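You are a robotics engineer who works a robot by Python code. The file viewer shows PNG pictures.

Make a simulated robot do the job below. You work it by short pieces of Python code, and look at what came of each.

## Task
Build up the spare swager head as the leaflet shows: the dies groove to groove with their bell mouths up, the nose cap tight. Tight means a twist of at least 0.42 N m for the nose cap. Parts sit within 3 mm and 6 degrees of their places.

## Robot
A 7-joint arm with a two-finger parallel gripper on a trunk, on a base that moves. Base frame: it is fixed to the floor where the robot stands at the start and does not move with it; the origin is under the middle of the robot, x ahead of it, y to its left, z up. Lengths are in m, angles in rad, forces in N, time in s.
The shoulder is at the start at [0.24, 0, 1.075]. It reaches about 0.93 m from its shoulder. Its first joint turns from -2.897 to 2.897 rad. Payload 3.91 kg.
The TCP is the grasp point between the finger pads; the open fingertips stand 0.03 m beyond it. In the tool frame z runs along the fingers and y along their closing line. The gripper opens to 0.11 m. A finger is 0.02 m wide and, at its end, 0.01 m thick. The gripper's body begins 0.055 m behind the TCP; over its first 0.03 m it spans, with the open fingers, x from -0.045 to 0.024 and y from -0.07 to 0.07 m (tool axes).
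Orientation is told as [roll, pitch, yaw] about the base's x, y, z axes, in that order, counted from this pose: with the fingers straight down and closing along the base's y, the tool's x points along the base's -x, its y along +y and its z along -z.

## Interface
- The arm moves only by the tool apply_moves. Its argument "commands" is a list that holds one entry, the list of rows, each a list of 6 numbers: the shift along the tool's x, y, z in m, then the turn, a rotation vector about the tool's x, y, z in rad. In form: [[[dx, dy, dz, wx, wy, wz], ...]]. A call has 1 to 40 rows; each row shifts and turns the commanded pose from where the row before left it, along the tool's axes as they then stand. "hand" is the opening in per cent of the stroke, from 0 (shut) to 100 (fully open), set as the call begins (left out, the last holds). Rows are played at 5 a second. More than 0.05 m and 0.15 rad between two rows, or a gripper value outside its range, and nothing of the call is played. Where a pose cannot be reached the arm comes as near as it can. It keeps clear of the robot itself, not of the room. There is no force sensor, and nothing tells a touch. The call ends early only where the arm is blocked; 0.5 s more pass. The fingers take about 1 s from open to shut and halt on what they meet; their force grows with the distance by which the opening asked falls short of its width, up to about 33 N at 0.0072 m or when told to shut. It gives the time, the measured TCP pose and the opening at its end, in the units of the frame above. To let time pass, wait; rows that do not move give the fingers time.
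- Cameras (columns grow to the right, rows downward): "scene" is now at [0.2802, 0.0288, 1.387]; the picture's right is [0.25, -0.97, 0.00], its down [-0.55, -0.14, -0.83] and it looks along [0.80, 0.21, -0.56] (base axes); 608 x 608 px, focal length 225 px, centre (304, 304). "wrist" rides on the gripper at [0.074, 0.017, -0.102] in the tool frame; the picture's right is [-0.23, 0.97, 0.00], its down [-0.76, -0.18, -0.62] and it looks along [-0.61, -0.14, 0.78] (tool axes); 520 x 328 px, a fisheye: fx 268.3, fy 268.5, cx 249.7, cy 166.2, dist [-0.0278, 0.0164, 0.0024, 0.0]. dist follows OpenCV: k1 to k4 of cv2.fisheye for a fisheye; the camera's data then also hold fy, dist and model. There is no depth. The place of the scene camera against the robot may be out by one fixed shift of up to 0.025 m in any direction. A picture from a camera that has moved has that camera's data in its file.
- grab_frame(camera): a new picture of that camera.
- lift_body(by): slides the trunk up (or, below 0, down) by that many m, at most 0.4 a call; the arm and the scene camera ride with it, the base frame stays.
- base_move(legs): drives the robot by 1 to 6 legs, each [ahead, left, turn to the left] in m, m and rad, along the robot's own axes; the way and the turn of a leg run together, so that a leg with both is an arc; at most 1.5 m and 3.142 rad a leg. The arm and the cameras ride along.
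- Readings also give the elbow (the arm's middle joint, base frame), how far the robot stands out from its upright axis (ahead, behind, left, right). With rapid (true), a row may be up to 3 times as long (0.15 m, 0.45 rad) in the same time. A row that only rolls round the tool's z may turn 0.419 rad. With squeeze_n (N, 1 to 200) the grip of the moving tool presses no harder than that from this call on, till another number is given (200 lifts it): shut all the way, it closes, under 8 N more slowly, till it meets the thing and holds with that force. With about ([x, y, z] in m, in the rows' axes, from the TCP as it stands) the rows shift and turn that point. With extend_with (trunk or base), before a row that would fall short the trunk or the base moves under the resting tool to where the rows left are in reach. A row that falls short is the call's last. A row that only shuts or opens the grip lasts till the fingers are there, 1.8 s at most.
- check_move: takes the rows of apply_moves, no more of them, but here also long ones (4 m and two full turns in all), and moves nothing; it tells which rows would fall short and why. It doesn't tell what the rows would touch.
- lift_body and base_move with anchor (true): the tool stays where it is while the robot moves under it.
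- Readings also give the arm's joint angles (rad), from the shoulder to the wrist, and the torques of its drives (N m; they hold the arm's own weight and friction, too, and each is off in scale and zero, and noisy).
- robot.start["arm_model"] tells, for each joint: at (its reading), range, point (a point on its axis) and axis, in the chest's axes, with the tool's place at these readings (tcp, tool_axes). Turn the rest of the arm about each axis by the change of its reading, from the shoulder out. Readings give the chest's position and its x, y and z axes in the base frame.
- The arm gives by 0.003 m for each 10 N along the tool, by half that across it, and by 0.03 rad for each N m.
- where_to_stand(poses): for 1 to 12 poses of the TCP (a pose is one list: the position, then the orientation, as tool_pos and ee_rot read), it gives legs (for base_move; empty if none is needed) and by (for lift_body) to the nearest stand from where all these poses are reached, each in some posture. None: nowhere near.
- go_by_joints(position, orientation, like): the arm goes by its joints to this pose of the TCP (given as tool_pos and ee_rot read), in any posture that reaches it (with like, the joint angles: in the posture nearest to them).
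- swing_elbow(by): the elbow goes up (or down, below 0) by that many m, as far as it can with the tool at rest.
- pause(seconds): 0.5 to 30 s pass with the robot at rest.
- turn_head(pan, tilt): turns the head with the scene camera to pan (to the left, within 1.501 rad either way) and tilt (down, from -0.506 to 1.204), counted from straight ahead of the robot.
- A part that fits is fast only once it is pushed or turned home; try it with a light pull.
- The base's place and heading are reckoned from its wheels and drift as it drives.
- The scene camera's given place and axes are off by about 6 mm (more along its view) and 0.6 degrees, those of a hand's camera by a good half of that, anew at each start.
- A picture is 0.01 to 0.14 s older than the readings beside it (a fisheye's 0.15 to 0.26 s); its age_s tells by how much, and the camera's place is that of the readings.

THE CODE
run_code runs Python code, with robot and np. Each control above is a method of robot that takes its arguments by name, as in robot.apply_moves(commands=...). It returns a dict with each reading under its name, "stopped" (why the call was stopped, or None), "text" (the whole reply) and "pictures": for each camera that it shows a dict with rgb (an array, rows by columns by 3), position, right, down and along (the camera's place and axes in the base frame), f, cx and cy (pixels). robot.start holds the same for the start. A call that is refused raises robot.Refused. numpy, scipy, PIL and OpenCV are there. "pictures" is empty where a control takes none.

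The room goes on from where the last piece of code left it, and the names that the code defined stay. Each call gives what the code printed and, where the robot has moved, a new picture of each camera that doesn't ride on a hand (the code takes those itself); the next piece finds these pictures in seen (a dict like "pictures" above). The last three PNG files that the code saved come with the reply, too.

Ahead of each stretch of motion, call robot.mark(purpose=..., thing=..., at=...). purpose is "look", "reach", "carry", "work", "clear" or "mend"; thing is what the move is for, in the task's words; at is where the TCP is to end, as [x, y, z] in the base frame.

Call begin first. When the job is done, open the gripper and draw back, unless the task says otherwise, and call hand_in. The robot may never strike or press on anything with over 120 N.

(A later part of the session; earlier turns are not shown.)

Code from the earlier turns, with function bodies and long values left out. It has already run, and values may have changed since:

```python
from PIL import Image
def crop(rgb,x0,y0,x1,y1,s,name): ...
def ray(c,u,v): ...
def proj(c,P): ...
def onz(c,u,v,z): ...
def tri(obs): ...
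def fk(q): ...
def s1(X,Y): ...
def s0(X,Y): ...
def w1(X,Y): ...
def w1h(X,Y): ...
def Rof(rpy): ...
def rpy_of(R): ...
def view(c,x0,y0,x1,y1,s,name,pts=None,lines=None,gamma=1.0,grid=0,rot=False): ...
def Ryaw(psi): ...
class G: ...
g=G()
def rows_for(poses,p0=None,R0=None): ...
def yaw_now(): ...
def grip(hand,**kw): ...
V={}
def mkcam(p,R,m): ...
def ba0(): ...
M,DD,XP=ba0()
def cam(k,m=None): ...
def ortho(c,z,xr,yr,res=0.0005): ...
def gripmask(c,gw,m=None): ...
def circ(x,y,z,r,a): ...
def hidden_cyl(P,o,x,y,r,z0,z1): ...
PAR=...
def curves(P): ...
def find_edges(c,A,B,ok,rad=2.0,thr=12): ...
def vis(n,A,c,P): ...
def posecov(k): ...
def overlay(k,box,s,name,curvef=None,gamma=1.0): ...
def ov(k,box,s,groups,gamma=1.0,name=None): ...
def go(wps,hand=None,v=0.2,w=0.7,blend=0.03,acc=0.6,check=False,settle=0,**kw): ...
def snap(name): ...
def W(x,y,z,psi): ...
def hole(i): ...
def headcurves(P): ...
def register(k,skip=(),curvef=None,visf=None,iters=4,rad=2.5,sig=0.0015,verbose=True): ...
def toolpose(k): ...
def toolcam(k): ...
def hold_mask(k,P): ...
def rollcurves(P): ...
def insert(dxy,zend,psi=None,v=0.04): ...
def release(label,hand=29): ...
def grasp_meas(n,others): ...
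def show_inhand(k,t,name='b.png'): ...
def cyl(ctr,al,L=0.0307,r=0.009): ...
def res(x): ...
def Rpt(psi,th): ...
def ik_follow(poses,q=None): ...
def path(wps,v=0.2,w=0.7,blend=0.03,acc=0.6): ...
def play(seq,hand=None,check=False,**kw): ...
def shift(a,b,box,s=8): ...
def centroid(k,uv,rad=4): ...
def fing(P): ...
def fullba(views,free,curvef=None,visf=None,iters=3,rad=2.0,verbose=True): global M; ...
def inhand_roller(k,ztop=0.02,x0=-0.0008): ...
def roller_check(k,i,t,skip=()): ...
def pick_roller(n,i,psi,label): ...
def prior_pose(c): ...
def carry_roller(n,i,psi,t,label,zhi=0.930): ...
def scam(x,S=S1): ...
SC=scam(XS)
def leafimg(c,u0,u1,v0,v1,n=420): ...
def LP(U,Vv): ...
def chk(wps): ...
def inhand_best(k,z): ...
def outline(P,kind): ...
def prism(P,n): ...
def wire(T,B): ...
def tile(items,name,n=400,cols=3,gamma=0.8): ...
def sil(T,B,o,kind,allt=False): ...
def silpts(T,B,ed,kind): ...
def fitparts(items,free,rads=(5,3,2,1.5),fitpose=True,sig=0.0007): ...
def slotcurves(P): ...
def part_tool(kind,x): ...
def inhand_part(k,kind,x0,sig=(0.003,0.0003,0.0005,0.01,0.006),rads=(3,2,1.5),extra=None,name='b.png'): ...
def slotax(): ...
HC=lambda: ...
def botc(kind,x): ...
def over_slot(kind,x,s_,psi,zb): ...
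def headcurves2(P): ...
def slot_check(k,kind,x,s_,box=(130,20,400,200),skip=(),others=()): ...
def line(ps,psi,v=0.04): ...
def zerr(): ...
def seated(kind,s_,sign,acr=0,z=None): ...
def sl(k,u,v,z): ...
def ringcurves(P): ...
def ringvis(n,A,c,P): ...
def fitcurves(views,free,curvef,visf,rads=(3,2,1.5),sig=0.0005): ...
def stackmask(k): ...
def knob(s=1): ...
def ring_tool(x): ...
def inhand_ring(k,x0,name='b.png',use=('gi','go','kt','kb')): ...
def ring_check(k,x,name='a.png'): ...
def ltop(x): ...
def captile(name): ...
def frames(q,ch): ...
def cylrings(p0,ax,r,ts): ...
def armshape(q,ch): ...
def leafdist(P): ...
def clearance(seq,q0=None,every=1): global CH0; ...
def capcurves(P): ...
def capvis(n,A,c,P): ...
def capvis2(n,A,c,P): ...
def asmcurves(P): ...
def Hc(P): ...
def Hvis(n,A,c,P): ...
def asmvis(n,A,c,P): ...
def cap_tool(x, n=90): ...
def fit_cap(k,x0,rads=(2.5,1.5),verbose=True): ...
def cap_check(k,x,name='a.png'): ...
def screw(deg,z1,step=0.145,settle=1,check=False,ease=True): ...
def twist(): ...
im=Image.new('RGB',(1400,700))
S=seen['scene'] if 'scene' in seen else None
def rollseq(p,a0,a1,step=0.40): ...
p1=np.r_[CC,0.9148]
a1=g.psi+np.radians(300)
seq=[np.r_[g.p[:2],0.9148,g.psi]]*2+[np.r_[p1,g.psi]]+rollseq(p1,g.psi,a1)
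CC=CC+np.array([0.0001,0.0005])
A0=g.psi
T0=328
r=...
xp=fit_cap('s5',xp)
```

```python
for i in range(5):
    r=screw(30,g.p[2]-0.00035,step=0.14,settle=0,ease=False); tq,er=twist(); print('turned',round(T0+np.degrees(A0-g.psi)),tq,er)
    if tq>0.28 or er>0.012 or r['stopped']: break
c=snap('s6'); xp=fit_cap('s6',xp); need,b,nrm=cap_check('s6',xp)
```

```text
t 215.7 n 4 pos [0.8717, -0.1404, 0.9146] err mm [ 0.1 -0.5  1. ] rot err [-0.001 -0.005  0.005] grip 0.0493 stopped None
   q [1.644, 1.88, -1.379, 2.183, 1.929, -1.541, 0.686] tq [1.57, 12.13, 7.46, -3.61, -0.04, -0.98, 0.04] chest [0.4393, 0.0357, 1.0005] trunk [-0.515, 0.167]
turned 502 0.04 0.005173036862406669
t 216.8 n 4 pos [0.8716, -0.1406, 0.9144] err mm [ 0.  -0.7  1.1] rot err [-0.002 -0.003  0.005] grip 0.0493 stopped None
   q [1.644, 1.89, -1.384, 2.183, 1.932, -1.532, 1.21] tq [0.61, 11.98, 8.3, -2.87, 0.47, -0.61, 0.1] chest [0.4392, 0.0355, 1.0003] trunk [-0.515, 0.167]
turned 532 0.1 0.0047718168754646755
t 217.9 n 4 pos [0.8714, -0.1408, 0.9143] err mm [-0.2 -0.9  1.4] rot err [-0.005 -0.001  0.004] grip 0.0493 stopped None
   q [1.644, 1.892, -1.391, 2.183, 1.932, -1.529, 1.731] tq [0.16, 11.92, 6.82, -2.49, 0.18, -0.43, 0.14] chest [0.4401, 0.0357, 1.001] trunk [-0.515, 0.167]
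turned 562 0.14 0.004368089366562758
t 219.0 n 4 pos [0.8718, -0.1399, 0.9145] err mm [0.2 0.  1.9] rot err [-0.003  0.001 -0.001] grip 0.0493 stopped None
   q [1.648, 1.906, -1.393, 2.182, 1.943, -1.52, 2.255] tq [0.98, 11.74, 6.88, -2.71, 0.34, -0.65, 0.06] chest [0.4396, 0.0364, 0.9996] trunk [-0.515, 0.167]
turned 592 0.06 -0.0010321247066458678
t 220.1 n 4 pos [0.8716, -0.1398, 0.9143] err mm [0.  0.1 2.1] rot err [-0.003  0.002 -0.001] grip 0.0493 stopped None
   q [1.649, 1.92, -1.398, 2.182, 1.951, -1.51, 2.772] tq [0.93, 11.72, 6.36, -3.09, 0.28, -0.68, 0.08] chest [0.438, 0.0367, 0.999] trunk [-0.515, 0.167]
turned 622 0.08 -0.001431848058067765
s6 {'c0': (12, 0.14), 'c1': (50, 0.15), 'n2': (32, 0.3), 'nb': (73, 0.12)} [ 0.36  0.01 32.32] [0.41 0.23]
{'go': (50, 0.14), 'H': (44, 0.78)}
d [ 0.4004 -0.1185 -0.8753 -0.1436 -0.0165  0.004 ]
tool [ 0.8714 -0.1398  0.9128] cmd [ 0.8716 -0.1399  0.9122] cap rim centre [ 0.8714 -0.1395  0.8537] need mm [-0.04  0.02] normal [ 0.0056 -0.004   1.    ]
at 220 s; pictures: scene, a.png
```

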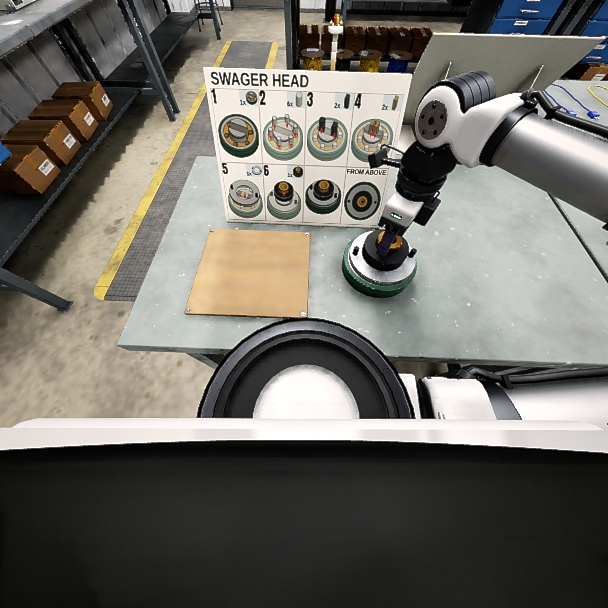

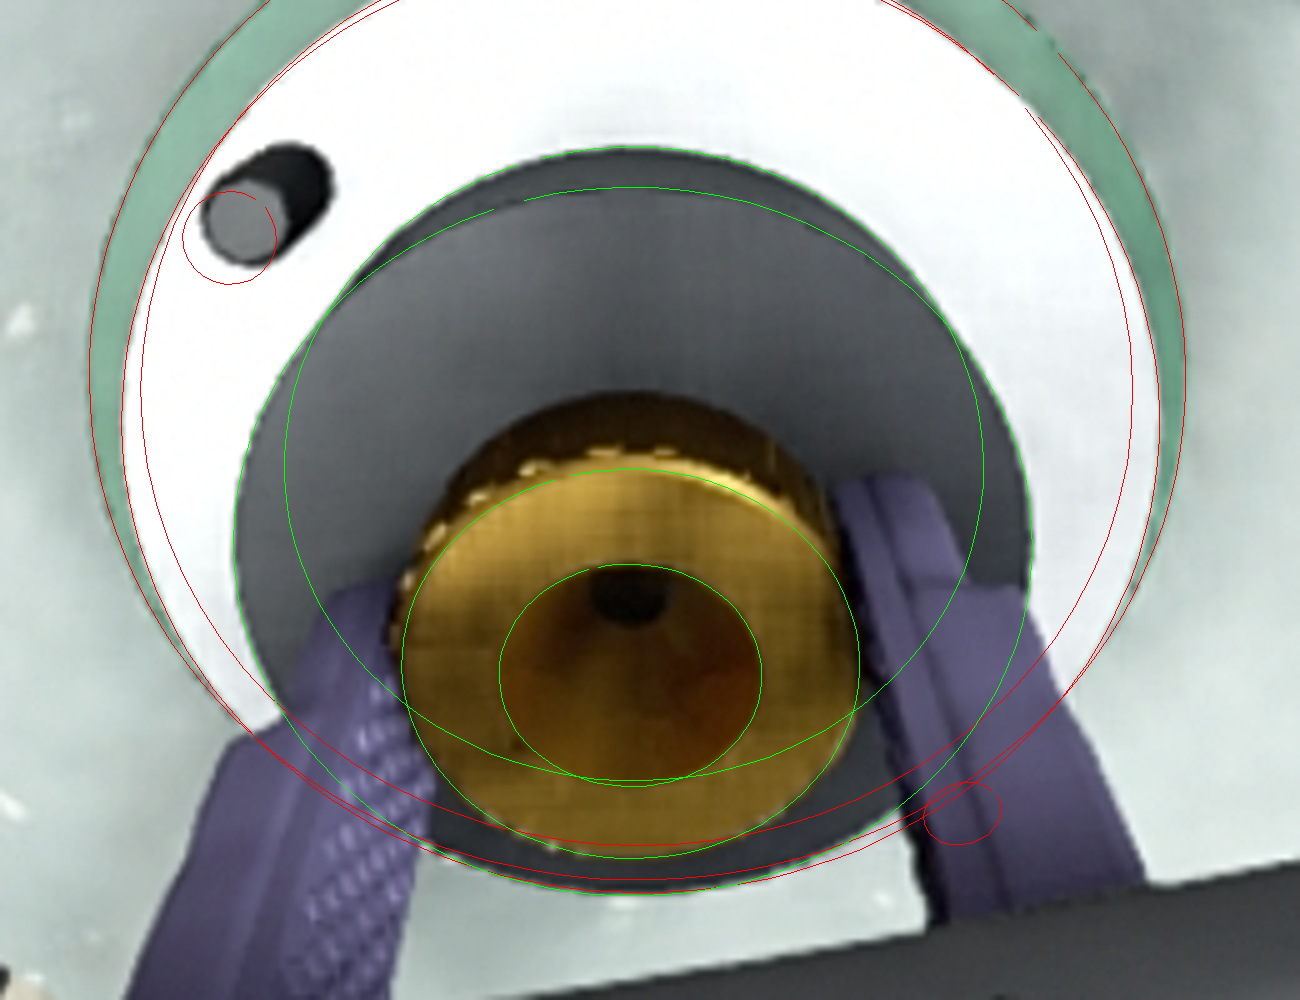

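```python
T0=T0+np.degrees(A0-g.psi)
robot.mark(purpose="work",thing="nose cap",at=[float(PAR['hx']),float(PAR['hy']),0.913])
p1=np.r_[CC,0.9135]
a1=g.psi+np.radians(295)
seq=[np.r_[g.p[:2],0.9130,g.psi]]+[np.r_[p1,g.psi]]*2+rollseq(p1,g.psi,a1)
r=play(seq+[seq[-1]],hand=57)
c=snap('s7'); xp=fit_cap('s7',np.r_[0,0,xp[2],0,0]); need,b,nrm=cap_check('s7',xp)
if np.hypot(xp[0],xp[1])<0.001 and xp[2]>0.031:
    r=grip(0); A0=g.psi
    for i in range(5):
        r=screw(30,g.p[2]-0.0003,step=0.14,settle=0,ease=False); tq,er=twist(); print('turned',round(T0+np.degrees(A0-g.psi)),tq,er)
        if tq>0.28 or er>0.012 or r['stopped']: break
    c=snap('s8'); xp=fit_cap('s8',xp); need,b,nrm=cap_check('s8',xp,'b.png')
```

```text
t 224.6 n 18 pos [0.8714, -0.1399, 0.9153] err mm [-0.2  0.   1.8] rot err [ 0.     0.001 -0.001] grip 0.0635 stopped None
   q [1.599, 1.695, -1.295, 2.183, 1.834, -1.723, -2.306] tq [-0.04, 12.39, 8.5, -1.49, -0.08, -0.15, 0.0] chest [0.4373, 0.0361, 1.002] trunk [-0.515, 0.167]
s7 {'c0': (12, 0.06), 'c1': (54, 0.21), 'n2': (45, 0.21), 'nb': (90, 0.09)} [ 0.48 -0.67 34.21] [ 0.01 -0.04]
{'go': (46, 0.09), 'kt-1': (14, 0.22), 'H': (33, 0.43)}
d [ 0.0481  0.5311 -0.1193 -0.0954  0.3849  0.2444]
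tool [ 0.8709 -0.1397  0.9144] cmd [ 0.8716 -0.1399  0.9135] cap rim centre [ 0.8714 -0.1392  0.8535] need mm [-0.01 -0.32] normal [0.0022 0.0001 1.    ]
t 225.8 n 1 pos [0.8703, -0.1402, 0.9151] err mm [-1.3 -0.3  1.6] rot err [-0.001  0.     0.005] grip 0.0497 stopped None
   q [1.599, 1.695, -1.293, 2.183, 1.834, -1.723, -2.309] tq [1.05, 12.77, 8.08, -2.94, -0.54, -0.48, 0.06] chest [0.4373, 0.0364, 1.002] trunk [-0.515, 0.167]
t 227.1 n 4 pos [0.8705, -0.1399, 0.9149] err mm [-1.1  0.   1.7] rot err [ 0.001 -0.001  0.002] grip 0.0497 stopped None
   q [1.614, 1.761, -1.316, 2.18, 1.874, -1.665, -1.803] tq [0.82, 12.51, 7.69, -3.32, -0.61, -0.56, 0.16] chest [0.4379, 0.0367, 0.9984] trunk [-0.515, 0.167]
turned 652 0.16 0.002445631432613772
t 228.2 n 4 pos [0.8708, -0.1397, 0.9148] err mm [-0.8  0.2  1.9] rot err [ 0.003 -0.     0.001] grip 0.0497 stopped None
   q [1.628, 1.822, -1.349, 2.18, 1.904, -1.602, -1.299] tq [1.08, 11.73, 7.36, -3.52, -0.53, -0.47, 0.13] chest [0.4377, 0.0359, 1.0004] trunk [-0.515, 0.167]
turned 682 0.13 0.0010429069757833087
t 229.3 n 4 pos [0.8709, -0.138, 0.9135] err mm [-0.7  1.9  0.9] rot err [ 0.001 -0.001  0.007] grip 0.0497 stopped None
   q [1.642, 1.885, -1.388, 2.183, 1.932, -1.534, -0.799] tq [1.29, 11.62, 6.07, -3.06, -0.12, -0.91, 0.1] chest [0.4385, 0.036, 1.0018] trunk [-0.515, 0.167]
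turned 712 0.1 0.00664268233722334
t 230.5 n 4 pos [0.8712, -0.1381, 0.9133] err mm [-0.4  1.8  1. ] rot err [ 0.001 -0.002  0.008] grip 0.0497 stopped None
   q [1.646, 1.899, -1.388, 2.18, 1.943, -1.525, -0.284] tq [1.36, 11.39, 6.06, -2.61, -0.27, -0.78, 0.02] chest [0.4382, 0.0367, 1.0008] trunk [-0.515, 0.167]
turned 742 0.02 0.008240955608563867
t 231.7 n 4 pos [0.8713, -0.1384, 0.9132] err mm [-0.3  1.5  1.2] rot err [-0.002 -0.005 -0.   ] grip 0.0497 stopped None
   q [1.642, 1.887, -1.388, 2.183, 1.93, -1.531, 0.253] tq [0.65, 11.04, 5.7, -1.44, 0.37, -0.65, 0.09] chest [0.4384, 0.0361, 1.0021] trunk [-0.515, 0.167]
turned 772 0.09 -0.0001652650271780171
s8 {'c0': (12, 0.07), 'c1': (47, 0.24), 'n2': (33, 0.18), 'nb': (90, 0.11)} [ 0.43 -0.04 34.05] [0.06 0.4 ]
{'go': (42, 0.09), 'kt-1': (10, 0.85), 'kt1': (6, 0.2), 'H': (36, 0.63)}
d [ 0.2894  0.0952 -0.0016 -0.2299 -0.0085  0.366 ]
tool [ 0.8722 -0.1387  0.9134] cmd [ 0.8716 -0.1399  0.912 ] cap rim centre [ 0.8718 -0.139   0.8527] need mm [-0.42 -0.43] normal [0.003  0.0042 1.    ]
at 232 s; pictures: scene, a.png, b.png
```

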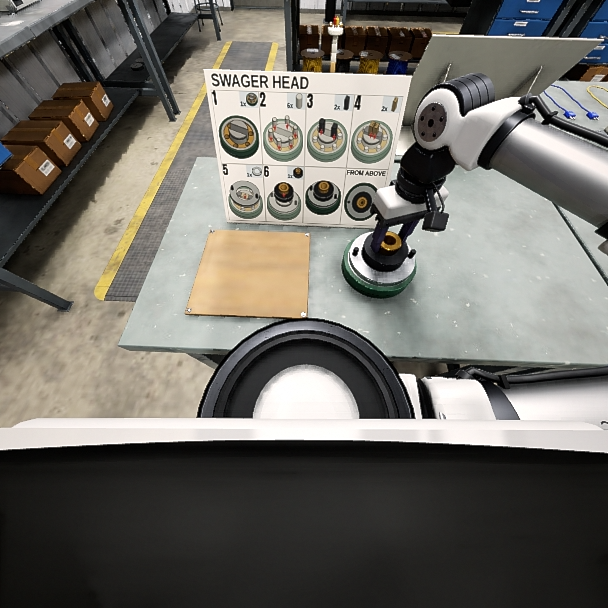

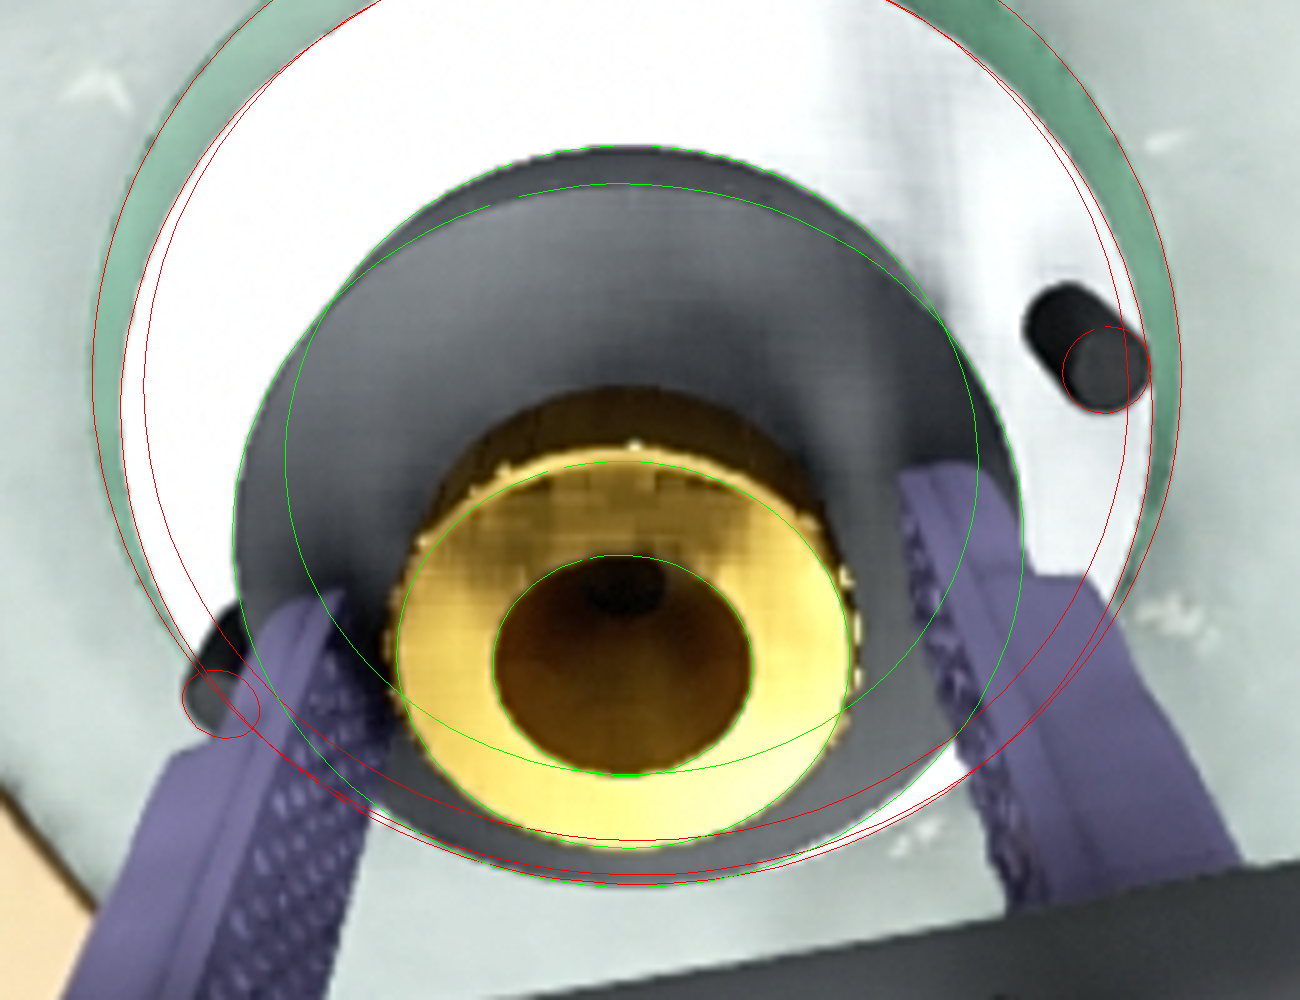

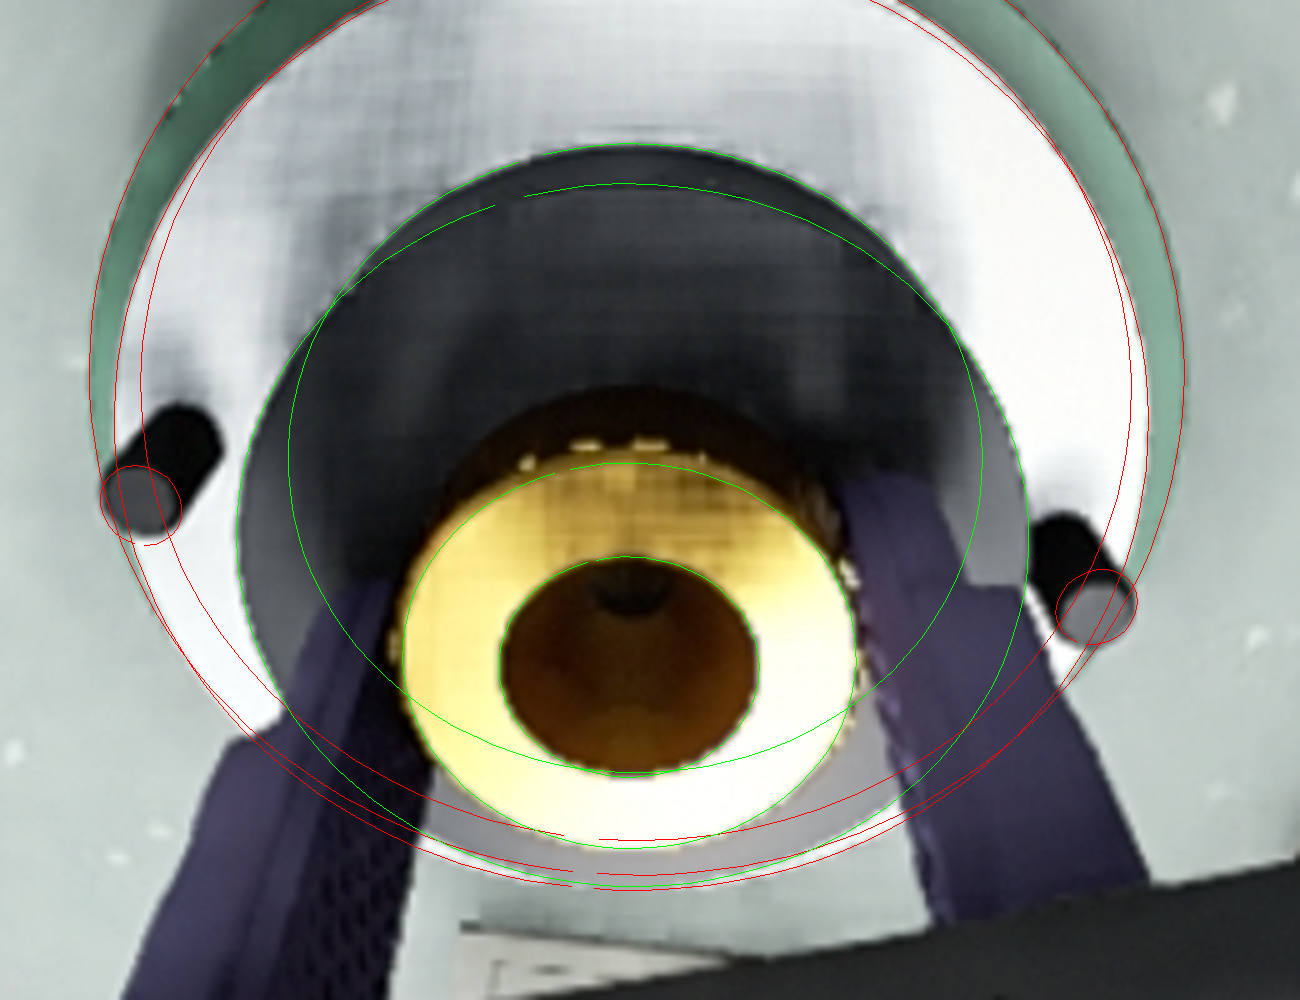

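```python
for i in range(6):
    r=screw(24.5,g.p[2]-0.00013,step=0.145,settle=0,ease=False); tq,er=twist(); print('turned',round(T0+np.degrees(A0-g.psi)),tq,er)
    if tq>0.28 or er>0.013 or r['stopped']: break
c=snap('s9'); xp=fit_cap('s9',xp); need,b,nrm=cap_check('s9',xp,'b.png')
```

```text
t 232.6 n 3 pos [0.8714, -0.1399, 0.9132] err mm [-0.2  0.   1.3] rot err [-0.    -0.003  0.005] grip 0.0497 stopped None
   q [1.641, 1.873, -1.382, 2.183, 1.922, -1.545, 0.681] tq [0.3, 11.47, 5.07, -1.64, 0.26, -0.67, 0.16] chest [0.4384, 0.0362, 1.002] trunk [-0.515, 0.167]
turned 796 0.16 0.005446397294824602
t 233.6 n 3 pos [0.8713, -0.1401, 0.9131] err mm [-0.3 -0.2  1.4] rot err [-0.002 -0.002  0.004] grip 0.0497 stopped None
   q [1.641, 1.878, -1.384, 2.183, 1.923, -1.541, 1.108] tq [0.71, 11.67, 6.48, -2.03, 0.2, -0.7, 0.07] chest [0.4385, 0.0362, 1.0016] trunk [-0.515, 0.167]
turned 821 0.07 0.00405056474151615
t 234.6 n 3 pos [0.8711, -0.1403, 0.913] err mm [-0.5 -0.4  1.4] rot err [-0.003  0.001  0.005] grip 0.0497 stopped None
   q [1.641, 1.878, -1.381, 2.182, 1.925, -1.545, 1.536] tq [-0.75, 10.43, 6.57, -2.13, 0.47, -0.28, 0.15] chest [0.4374, 0.0357, 1.0005] trunk [-0.515, 0.167]
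turned 846 0.15 0.004654729810972427
t 235.6 n 3 pos [0.8709, -0.1404, 0.9128] err mm [-0.7 -0.5  1.3] rot err [-0.004 -0.002  0.003] grip 0.0497 stopped None
   q [1.639, 1.873, -1.379, 2.182, 1.923, -1.552, 1.965] tq [-0.45, 11.3, 7.13, -1.75, 0.54, 0.25, 0.1] chest [0.4372, 0.0358, 1.0001] trunk [-0.515, 0.167]
turned 870 0.1 0.0032653969723088062
t 236.6 n 3 pos [0.8714, -0.1396, 0.9129] err mm [-0.2  0.3  1.5] rot err [-0.003  0.002  0.003] grip 0.0497 stopped None
   q [1.637, 1.868, -1.379, 2.182, 1.92, -1.555, 2.396] tq [-1.03, 10.33, 7.17, -1.74, 0.57, 0.3, 0.11] chest [0.4372, 0.0358, 1.0008] trunk [-0.515, 0.167]
turned 894 0.11 0.0028675659431825636
t 237.8 n 3 pos [0.8711, -0.1395, 0.9127] err mm [-0.5  0.4  1.5] rot err [-0.002  0.001 -0.001] grip 0.0497 stopped None
   q [1.648, 1.925, -1.405, 2.182, 1.955, -1.503, 2.805] tq [-0.6, 10.42, 6.83, -1.97, 0.59, 0.25, 0.03] chest [0.4372, 0.0357, 1.0002] trunk [-0.515, 0.167]
turned 919 0.03 -0.0005252647522273169
s9 {'c0': (12, 0.09), 'c1': (50, 0.17), 'n2': (30, 0.12), 'nb': (81, 0.15)} [ 0.46 -0.01 33.77] [0.26 0.28]
{'go': (50, 0.15), 'kt1': (13, 0.26), 'H': (36, 0.76)}
d [ 0.7868 -0.1211 -0.0808 -0.1551 -0.1233  0.1786]
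tool [ 0.8714 -0.1396  0.9126] cmd [ 0.8716 -0.1399  0.9112] cap rim centre [ 0.8715 -0.1392  0.8521] need mm [-0.11 -0.24] normal [ 0.0028 -0.004   1.    ]
at 238 s; pictures: scene, b.png
```

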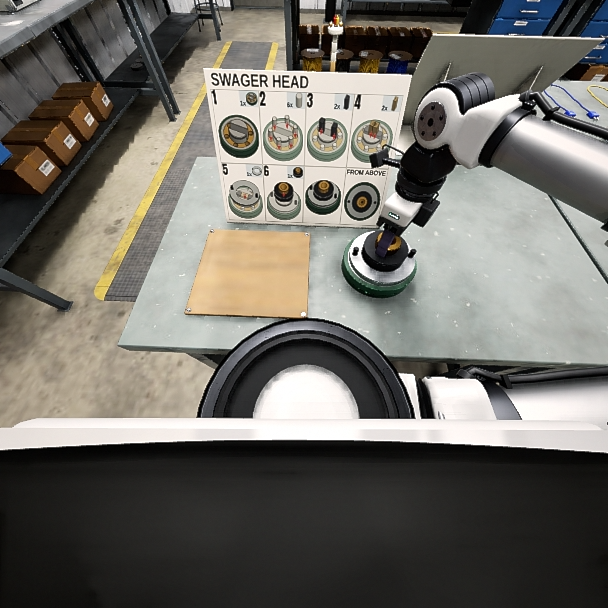

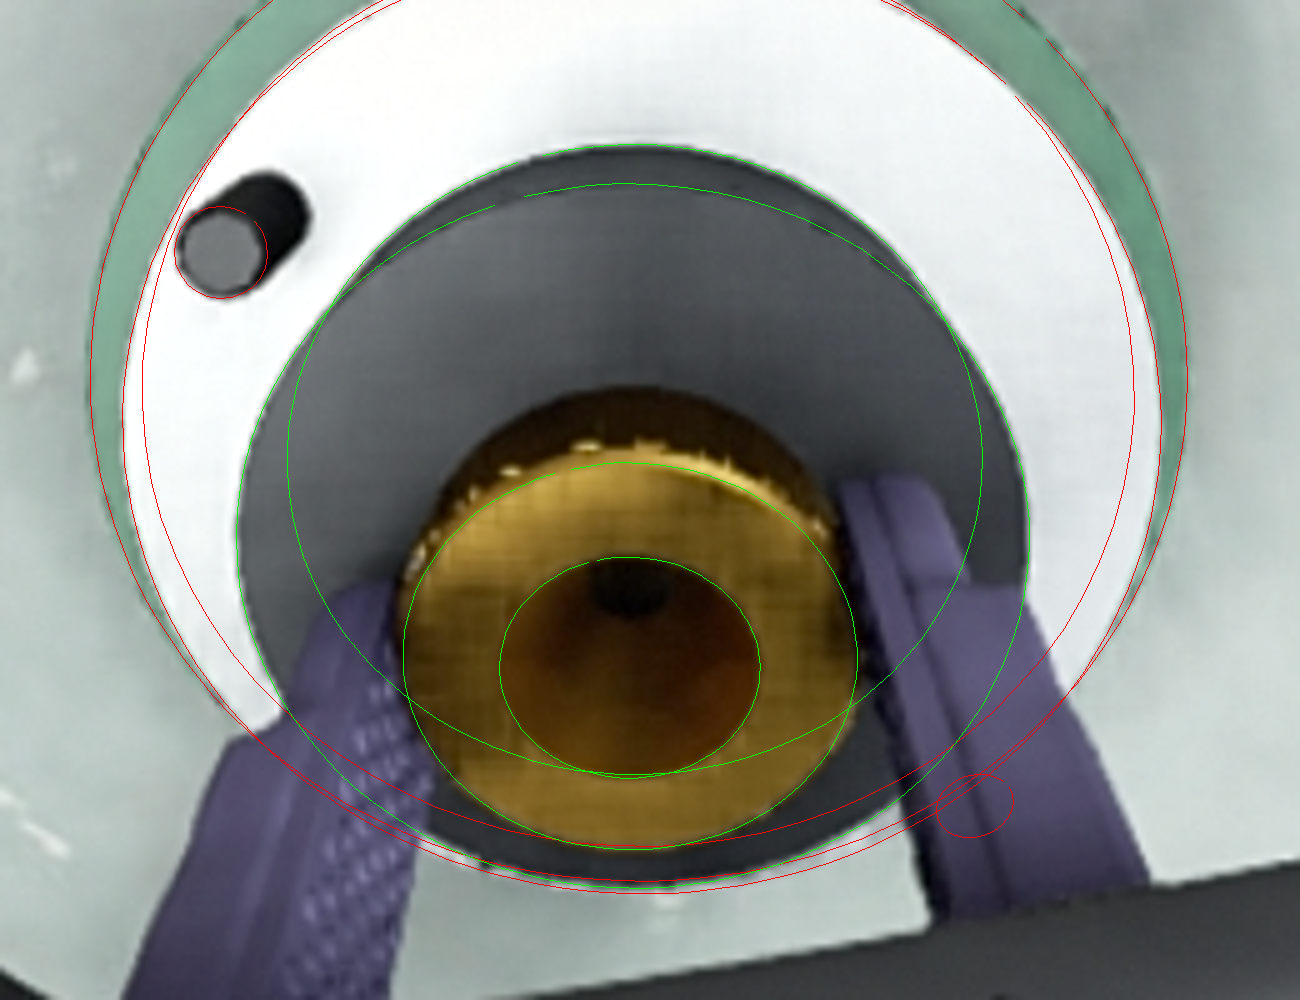

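```python
T0=T0+np.degrees(A0-g.psi)
robot.mark(purpose="work",thing="nose cap",at=[float(PAR['hx']),float(PAR['hy']),0.911])
p1=np.r_[CC+[0.0002,0.0002],0.9110]; CC=p1[:2].copy()
a1=g.psi+np.radians(295)
seq=[np.r_[p1,g.psi]]*3+rollseq(p1,g.psi,a1)
r=play(seq+[seq[-1]],hand=57)
c=snap('s10'); xp=fit_cap('s10',np.r_[0,0,xp[2]-0.001,0,0]); need,b,nrm=cap_check('s10',xp)
if np.hypot(xp[0],xp[1])<0.0012 and xp[2]>0.0308:
    r=grip(0); A0=g.psi
    for i,d in enumerate((64,24,24,24,24,24)):
        r=screw(d,g.p[2]-0.002*d/360,step=0.145,settle=0,ease=False); tq,er=twist(); print('turned',round(T0+np.degrees(A0-g.psi)),tq,er)
        if tq>0.28 or er>0.013 or r['stopped']: break
    c=snap('s11'); xp=fit_cap('s11',xp); need,b,nrm=cap_check('s11',xp,'b.png')
```

```text
t 242.2 n 18 pos [0.8708, -0.1382, 0.9116] err mm [-1.   1.5  0.6] rot err [ 0.001 -0.     0.005] grip 0.0626 stopped None
   q [1.604, 1.721, -1.299, 2.182, 1.85, -1.702, -2.279] tq [-0.44, 12.31, 7.49, -2.31, -0.16, -0.13, 0.04] chest [0.438, 0.0366, 0.9974] trunk [-0.515, 0.167]
s10 {'c0': (12, 0.09), 'c1': (55, 0.25), 'n2': (44, 0.14), 'nb': (90, 0.14)} [ 0.7  -0.3  33.51] [-0.14 -0.32]
{'go': (48, 0.12), 'kt-1': (14, 0.24), 'H': (38, 0.38)}
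d [ 0.1419 -0.2051 -0.0581 -0.1742  0.1238 -0.0957]
tool [ 0.8709 -0.1392  0.9123] cmd [ 0.8718 -0.1397  0.911 ] cap rim centre [ 0.8715 -0.1391  0.8521] need mm [-0.11 -0.36] normal [0.0053 0.0013 1.    ]
t 243.4 n 1 pos [0.8708, -0.1383, 0.9116] err mm [-1.   1.4  0.6] rot err [ 0.001 -0.     0.005] grip 0.0498 stopped None
   q [1.604, 1.719, -1.299, 2.182, 1.85, -1.703, -2.279] tq [-0.19, 11.85, 7.98, -1.76, 0.05, -0.07, -0.02] chest [0.438, 0.0365, 0.9974] trunk [-0.515, 0.167]
t 245.6 n 8 pos [0.8709, -0.1382, 0.9112] err mm [-0.9  1.5  0.6] rot err [-0.002 -0.    -0.003] grip 0.0498 stopped None
   q [1.634, 1.845, -1.37, 2.183, 1.908, -1.573, -1.194] tq [0.75, 11.98, 7.43, -2.84, -0.07, -0.11, 0.09] chest [0.4391, 0.0355, 1.0014] trunk [-0.515, 0.167]
turned 983 0.09 -0.003235835955604796
t 246.6 n 3 pos [0.8709, -0.1382, 0.9111] err mm [-0.9  1.5  0.6] rot err [-0.001  0.    -0.004] grip 0.0498 stopped None
   q [1.641, 1.881, -1.386, 2.183, 1.929, -1.539, -0.787] tq [-0.14, 12.52, 8.37, -3.49, -0.09, -0.12, 0.14] chest [0.4378, 0.0366, 1.0005] trunk [-0.515, 0.167]
turned 1007 0.14 -0.004356816192510353
t 247.5 n 3 pos [0.8722, -0.1386, 0.912] err mm [0.4 1.1 1.6] rot err [-0.001  0.002 -0.003] grip 0.0498 stopped None
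   q [1.641, 1.88, -1.382, 2.182, 1.929, -1.543, -0.37] tq [0.95, 12.18, 7.27, -2.01, 0.27, -0.57, 0.02] chest [0.4376, 0.0363, 1.0001] trunk [-0.515, 0.167]
turned 1031 0.02 -0.003478794627857268
t 248.5 n 3 pos [0.8722, -0.1387, 0.9119] err mm [0.4 1.  1.7] rot err [-0.001  0.003 -0.002] grip 0.0498 stopped None
   q [1.637, 1.869, -1.382, 2.183, 1.922, -1.55, 0.052] tq [0.23, 12.09, 7.83, -2.49, -0.07, 0.02, 0.1] chest [0.4391, 0.0363, 1.0011] trunk [-0.515, 0.167]
turned 1055 0.1 -0.0015987743992182189
t 249.6 n 3 pos [0.8722, -0.1387, 0.9118] err mm [0.4 1.  1.7] rot err [-0.002 -0.     0.   ] grip 0.0498 stopped None
   q [1.637, 1.869, -1.381, 2.182, 1.922, -1.552, 0.469] tq [-0.15, 12.17, 7.84, -3.01, -0.1, -0.08, 0.18] chest [0.4391, 0.0363, 1.0007] trunk [-0.515, 0.167]
turned 1079 0.18 0.0002802447869238776
t 250.5 n 3 pos [0.8724, -0.1388, 0.912] err mm [0.6 0.9 2. ] rot err [ 0.001  0.002 -0.001] grip 0.0487 stopped None
   q [1.637, 1.866, -1.375, 2.18, 1.923, -1.559, 0.888] tq [0.6, 11.5, 8.55, -3.09, 0.16, 0.13, 0.18] chest [0.4389, 0.0361, 0.9987] trunk [-0.515, 0.167]
turned 1103 0.18 -0.0008407343607771246
s11 {'c0': (12, 0.05), 'c1': (50, 0.23), 'n2': (32, 0.11), 'nb': (90, 0.09)} [-0.25 -0.16 33.54] [0.08 0.04]
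{'go': (51, 0.16), 'H': (41, 0.39)}
d [ 0.0437  0.5999 -0.5968 -0.008   0.0683 -0.004 ]
tool [ 0.8716 -0.1389  0.9113] cmd [ 0.8718 -0.1397  0.91  ] cap rim centre [ 0.8717 -0.1391  0.8511] need mm [-0.3  -0.35] normal [0.0026 0.0007 1.    ]
at 250 s; pictures: scene, a.png, b.png
```

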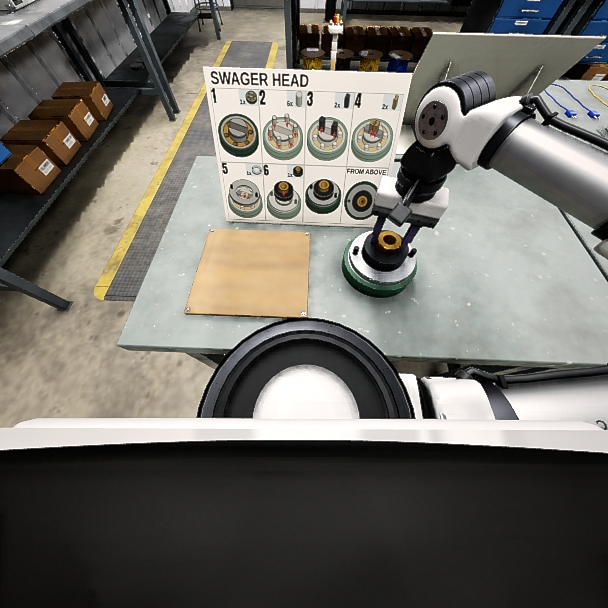

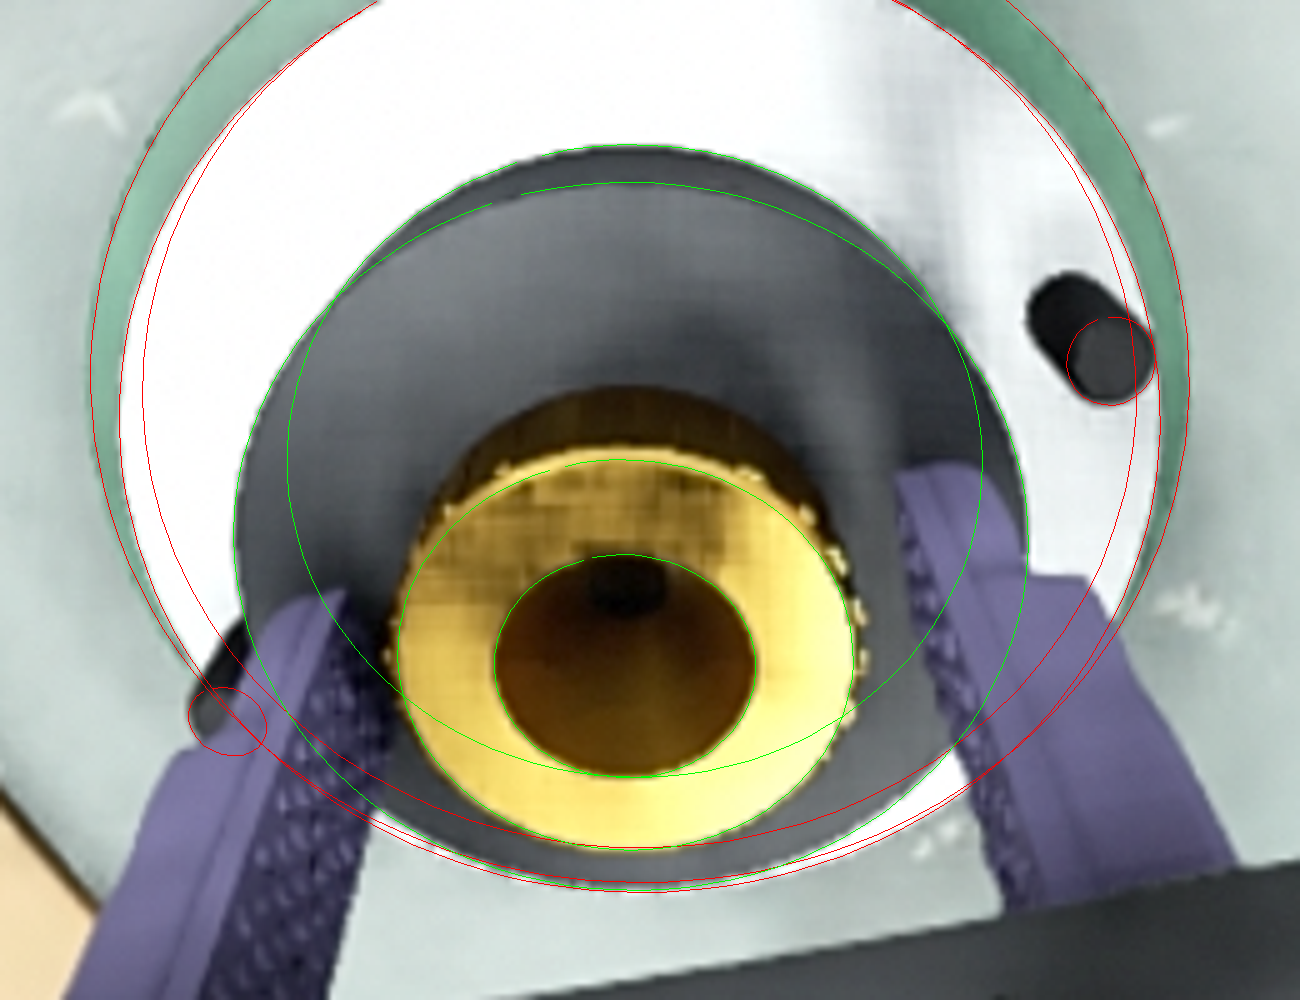

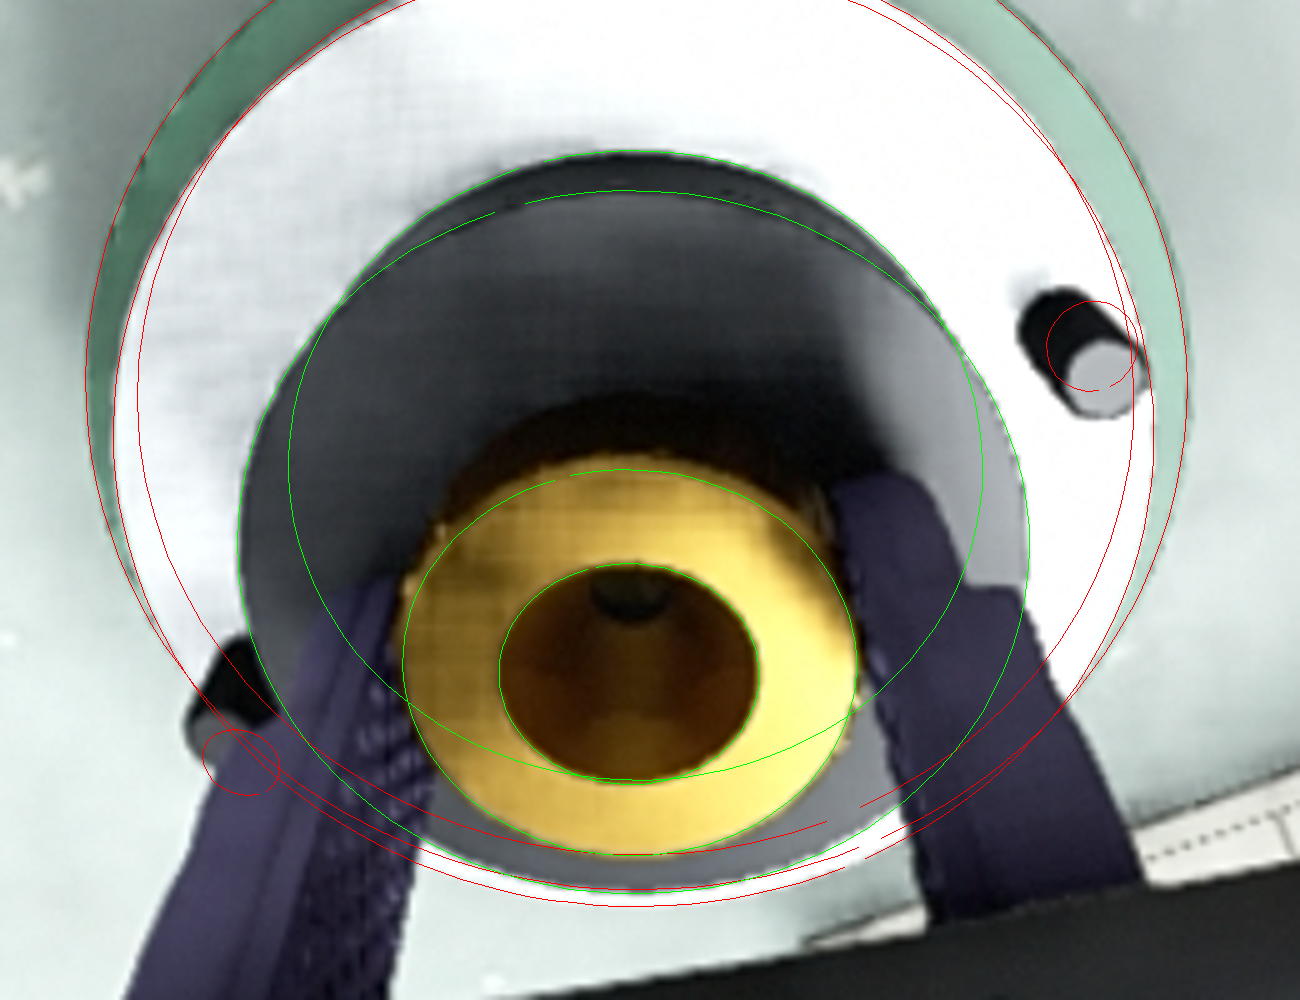

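```python
r=robot.pause(seconds=0.5); g.last=r; print(r['joint angles'],r['joint torques'],r['grip_width'],twist())
c=snap('s12'); xp=fit_cap('s12',xp); need,b,nrm=cap_check('s12',xp,'b.png')
ts=[]
for i in range(8):
    q=robot.grab_frame(camera='wrist'); ts.append(q.get('joint torques',[np.nan]*7)[6])
print(ts)
im=Image.new('RGB',(1500,1500))
for j,k in enumerate(('s7','s8','s9','s10','s11','s12')):
    im.paste(view(V[k],185,60,310,143,6,None,gamma=0.55),(750*(j%2),500*(j//2)))
im.save('a.png')
print([(round(np.degrees(l[1])),l[2]['joint torques'][6],l[2]['grip_width']) for l in g.log[-45:]])
```

```text
[1.637, 1.866, -1.375, 2.18, 1.923, -1.557, 0.888] [-0.44, 12.4, 9.13, -2.91, 0.17, -0.01, 0.12] 0.0487 (0.12, np.float64(-0.0028412341675662037))
s12 {'c0': (12, 0.08), 'c1': (53, 0.31), 'n2': (32, 0.14), 'nb': (90, 0.12)} [ 0.04 -0.1  33.66] [ 0.19 -0.01]
{'go': (47, 0.13), 'kt1': (13, 0.22), 'H': (37, 0.34)}
d [ 0.0754  0.351  -0.485  -0.0656 -0.0533  0.1361]
tool [ 0.8718 -0.139   0.9115] cmd [ 0.8718 -0.1397  0.91  ] cap rim centre [ 0.8717 -0.1392  0.8512] need mm [-0.28 -0.31] normal [0.0014 0.0025 1.    ]
[nan, nan, nan, nan, nan, nan, nan, nan]
[(195, 0.06, 0.0494), (195, 0.08, 0.0494), (195, 0.02, 0.0494), (195, 0.02, 0.0494), (195, 0.08, 0.0494), (195, 0.09, 0.0494), (45, 0.15, 0.0494), (-55, 0.07, 0.0494), (-81, 0.12, 0.0494), (-107, 0.05, 0.0494), (-133, 0.09, 0.0494), (167, 0.04, 0.0632), (167, 0.05, 0.0493), (143, 0.13, 0.0493), (119, 0.1, 0.0493), (95, 0.18, 0.0493), (71, 0.14, 0.0493), (47, 0.08, 0.0493), (23, 0.02, 0.0493), (-7, 0.04, 0.0493), (-37, 0.1, 0.0493), (-67, 0.14, 0.0493), (-97, 0.06, 0.0493), (-127, 0.08, 0.0493), (168, 0.0, 0.0635), (168, 0.06, 0.0497), (138, 0.16, 0.0497), (108, 0.13, 0.0497), (78, 0.1, 0.0497), (48, 0.02, 0.0497), (18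, 0.09, 0.0497), (-6, 0.16, 0.0497), (-31, 0.07, 0.0497), (-55, 0.15, 0.0497), (-80, 0.1, 0.0497), (-104, 0.11, 0.0497), (-129, 0.03, 0.0497), (166, 0.04, 0.0626), (166, -0.02, 0.0498), (102, 0.09, 0.0498), (78, 0.14, 0.0498), (54, 0.02, 0.0498), (30, 0.1, 0.0498), (6, 0.18, 0.0498), (-18, 0.18, 0.0487)]
at 251 s; pictures: scene, b.png, a.png
```

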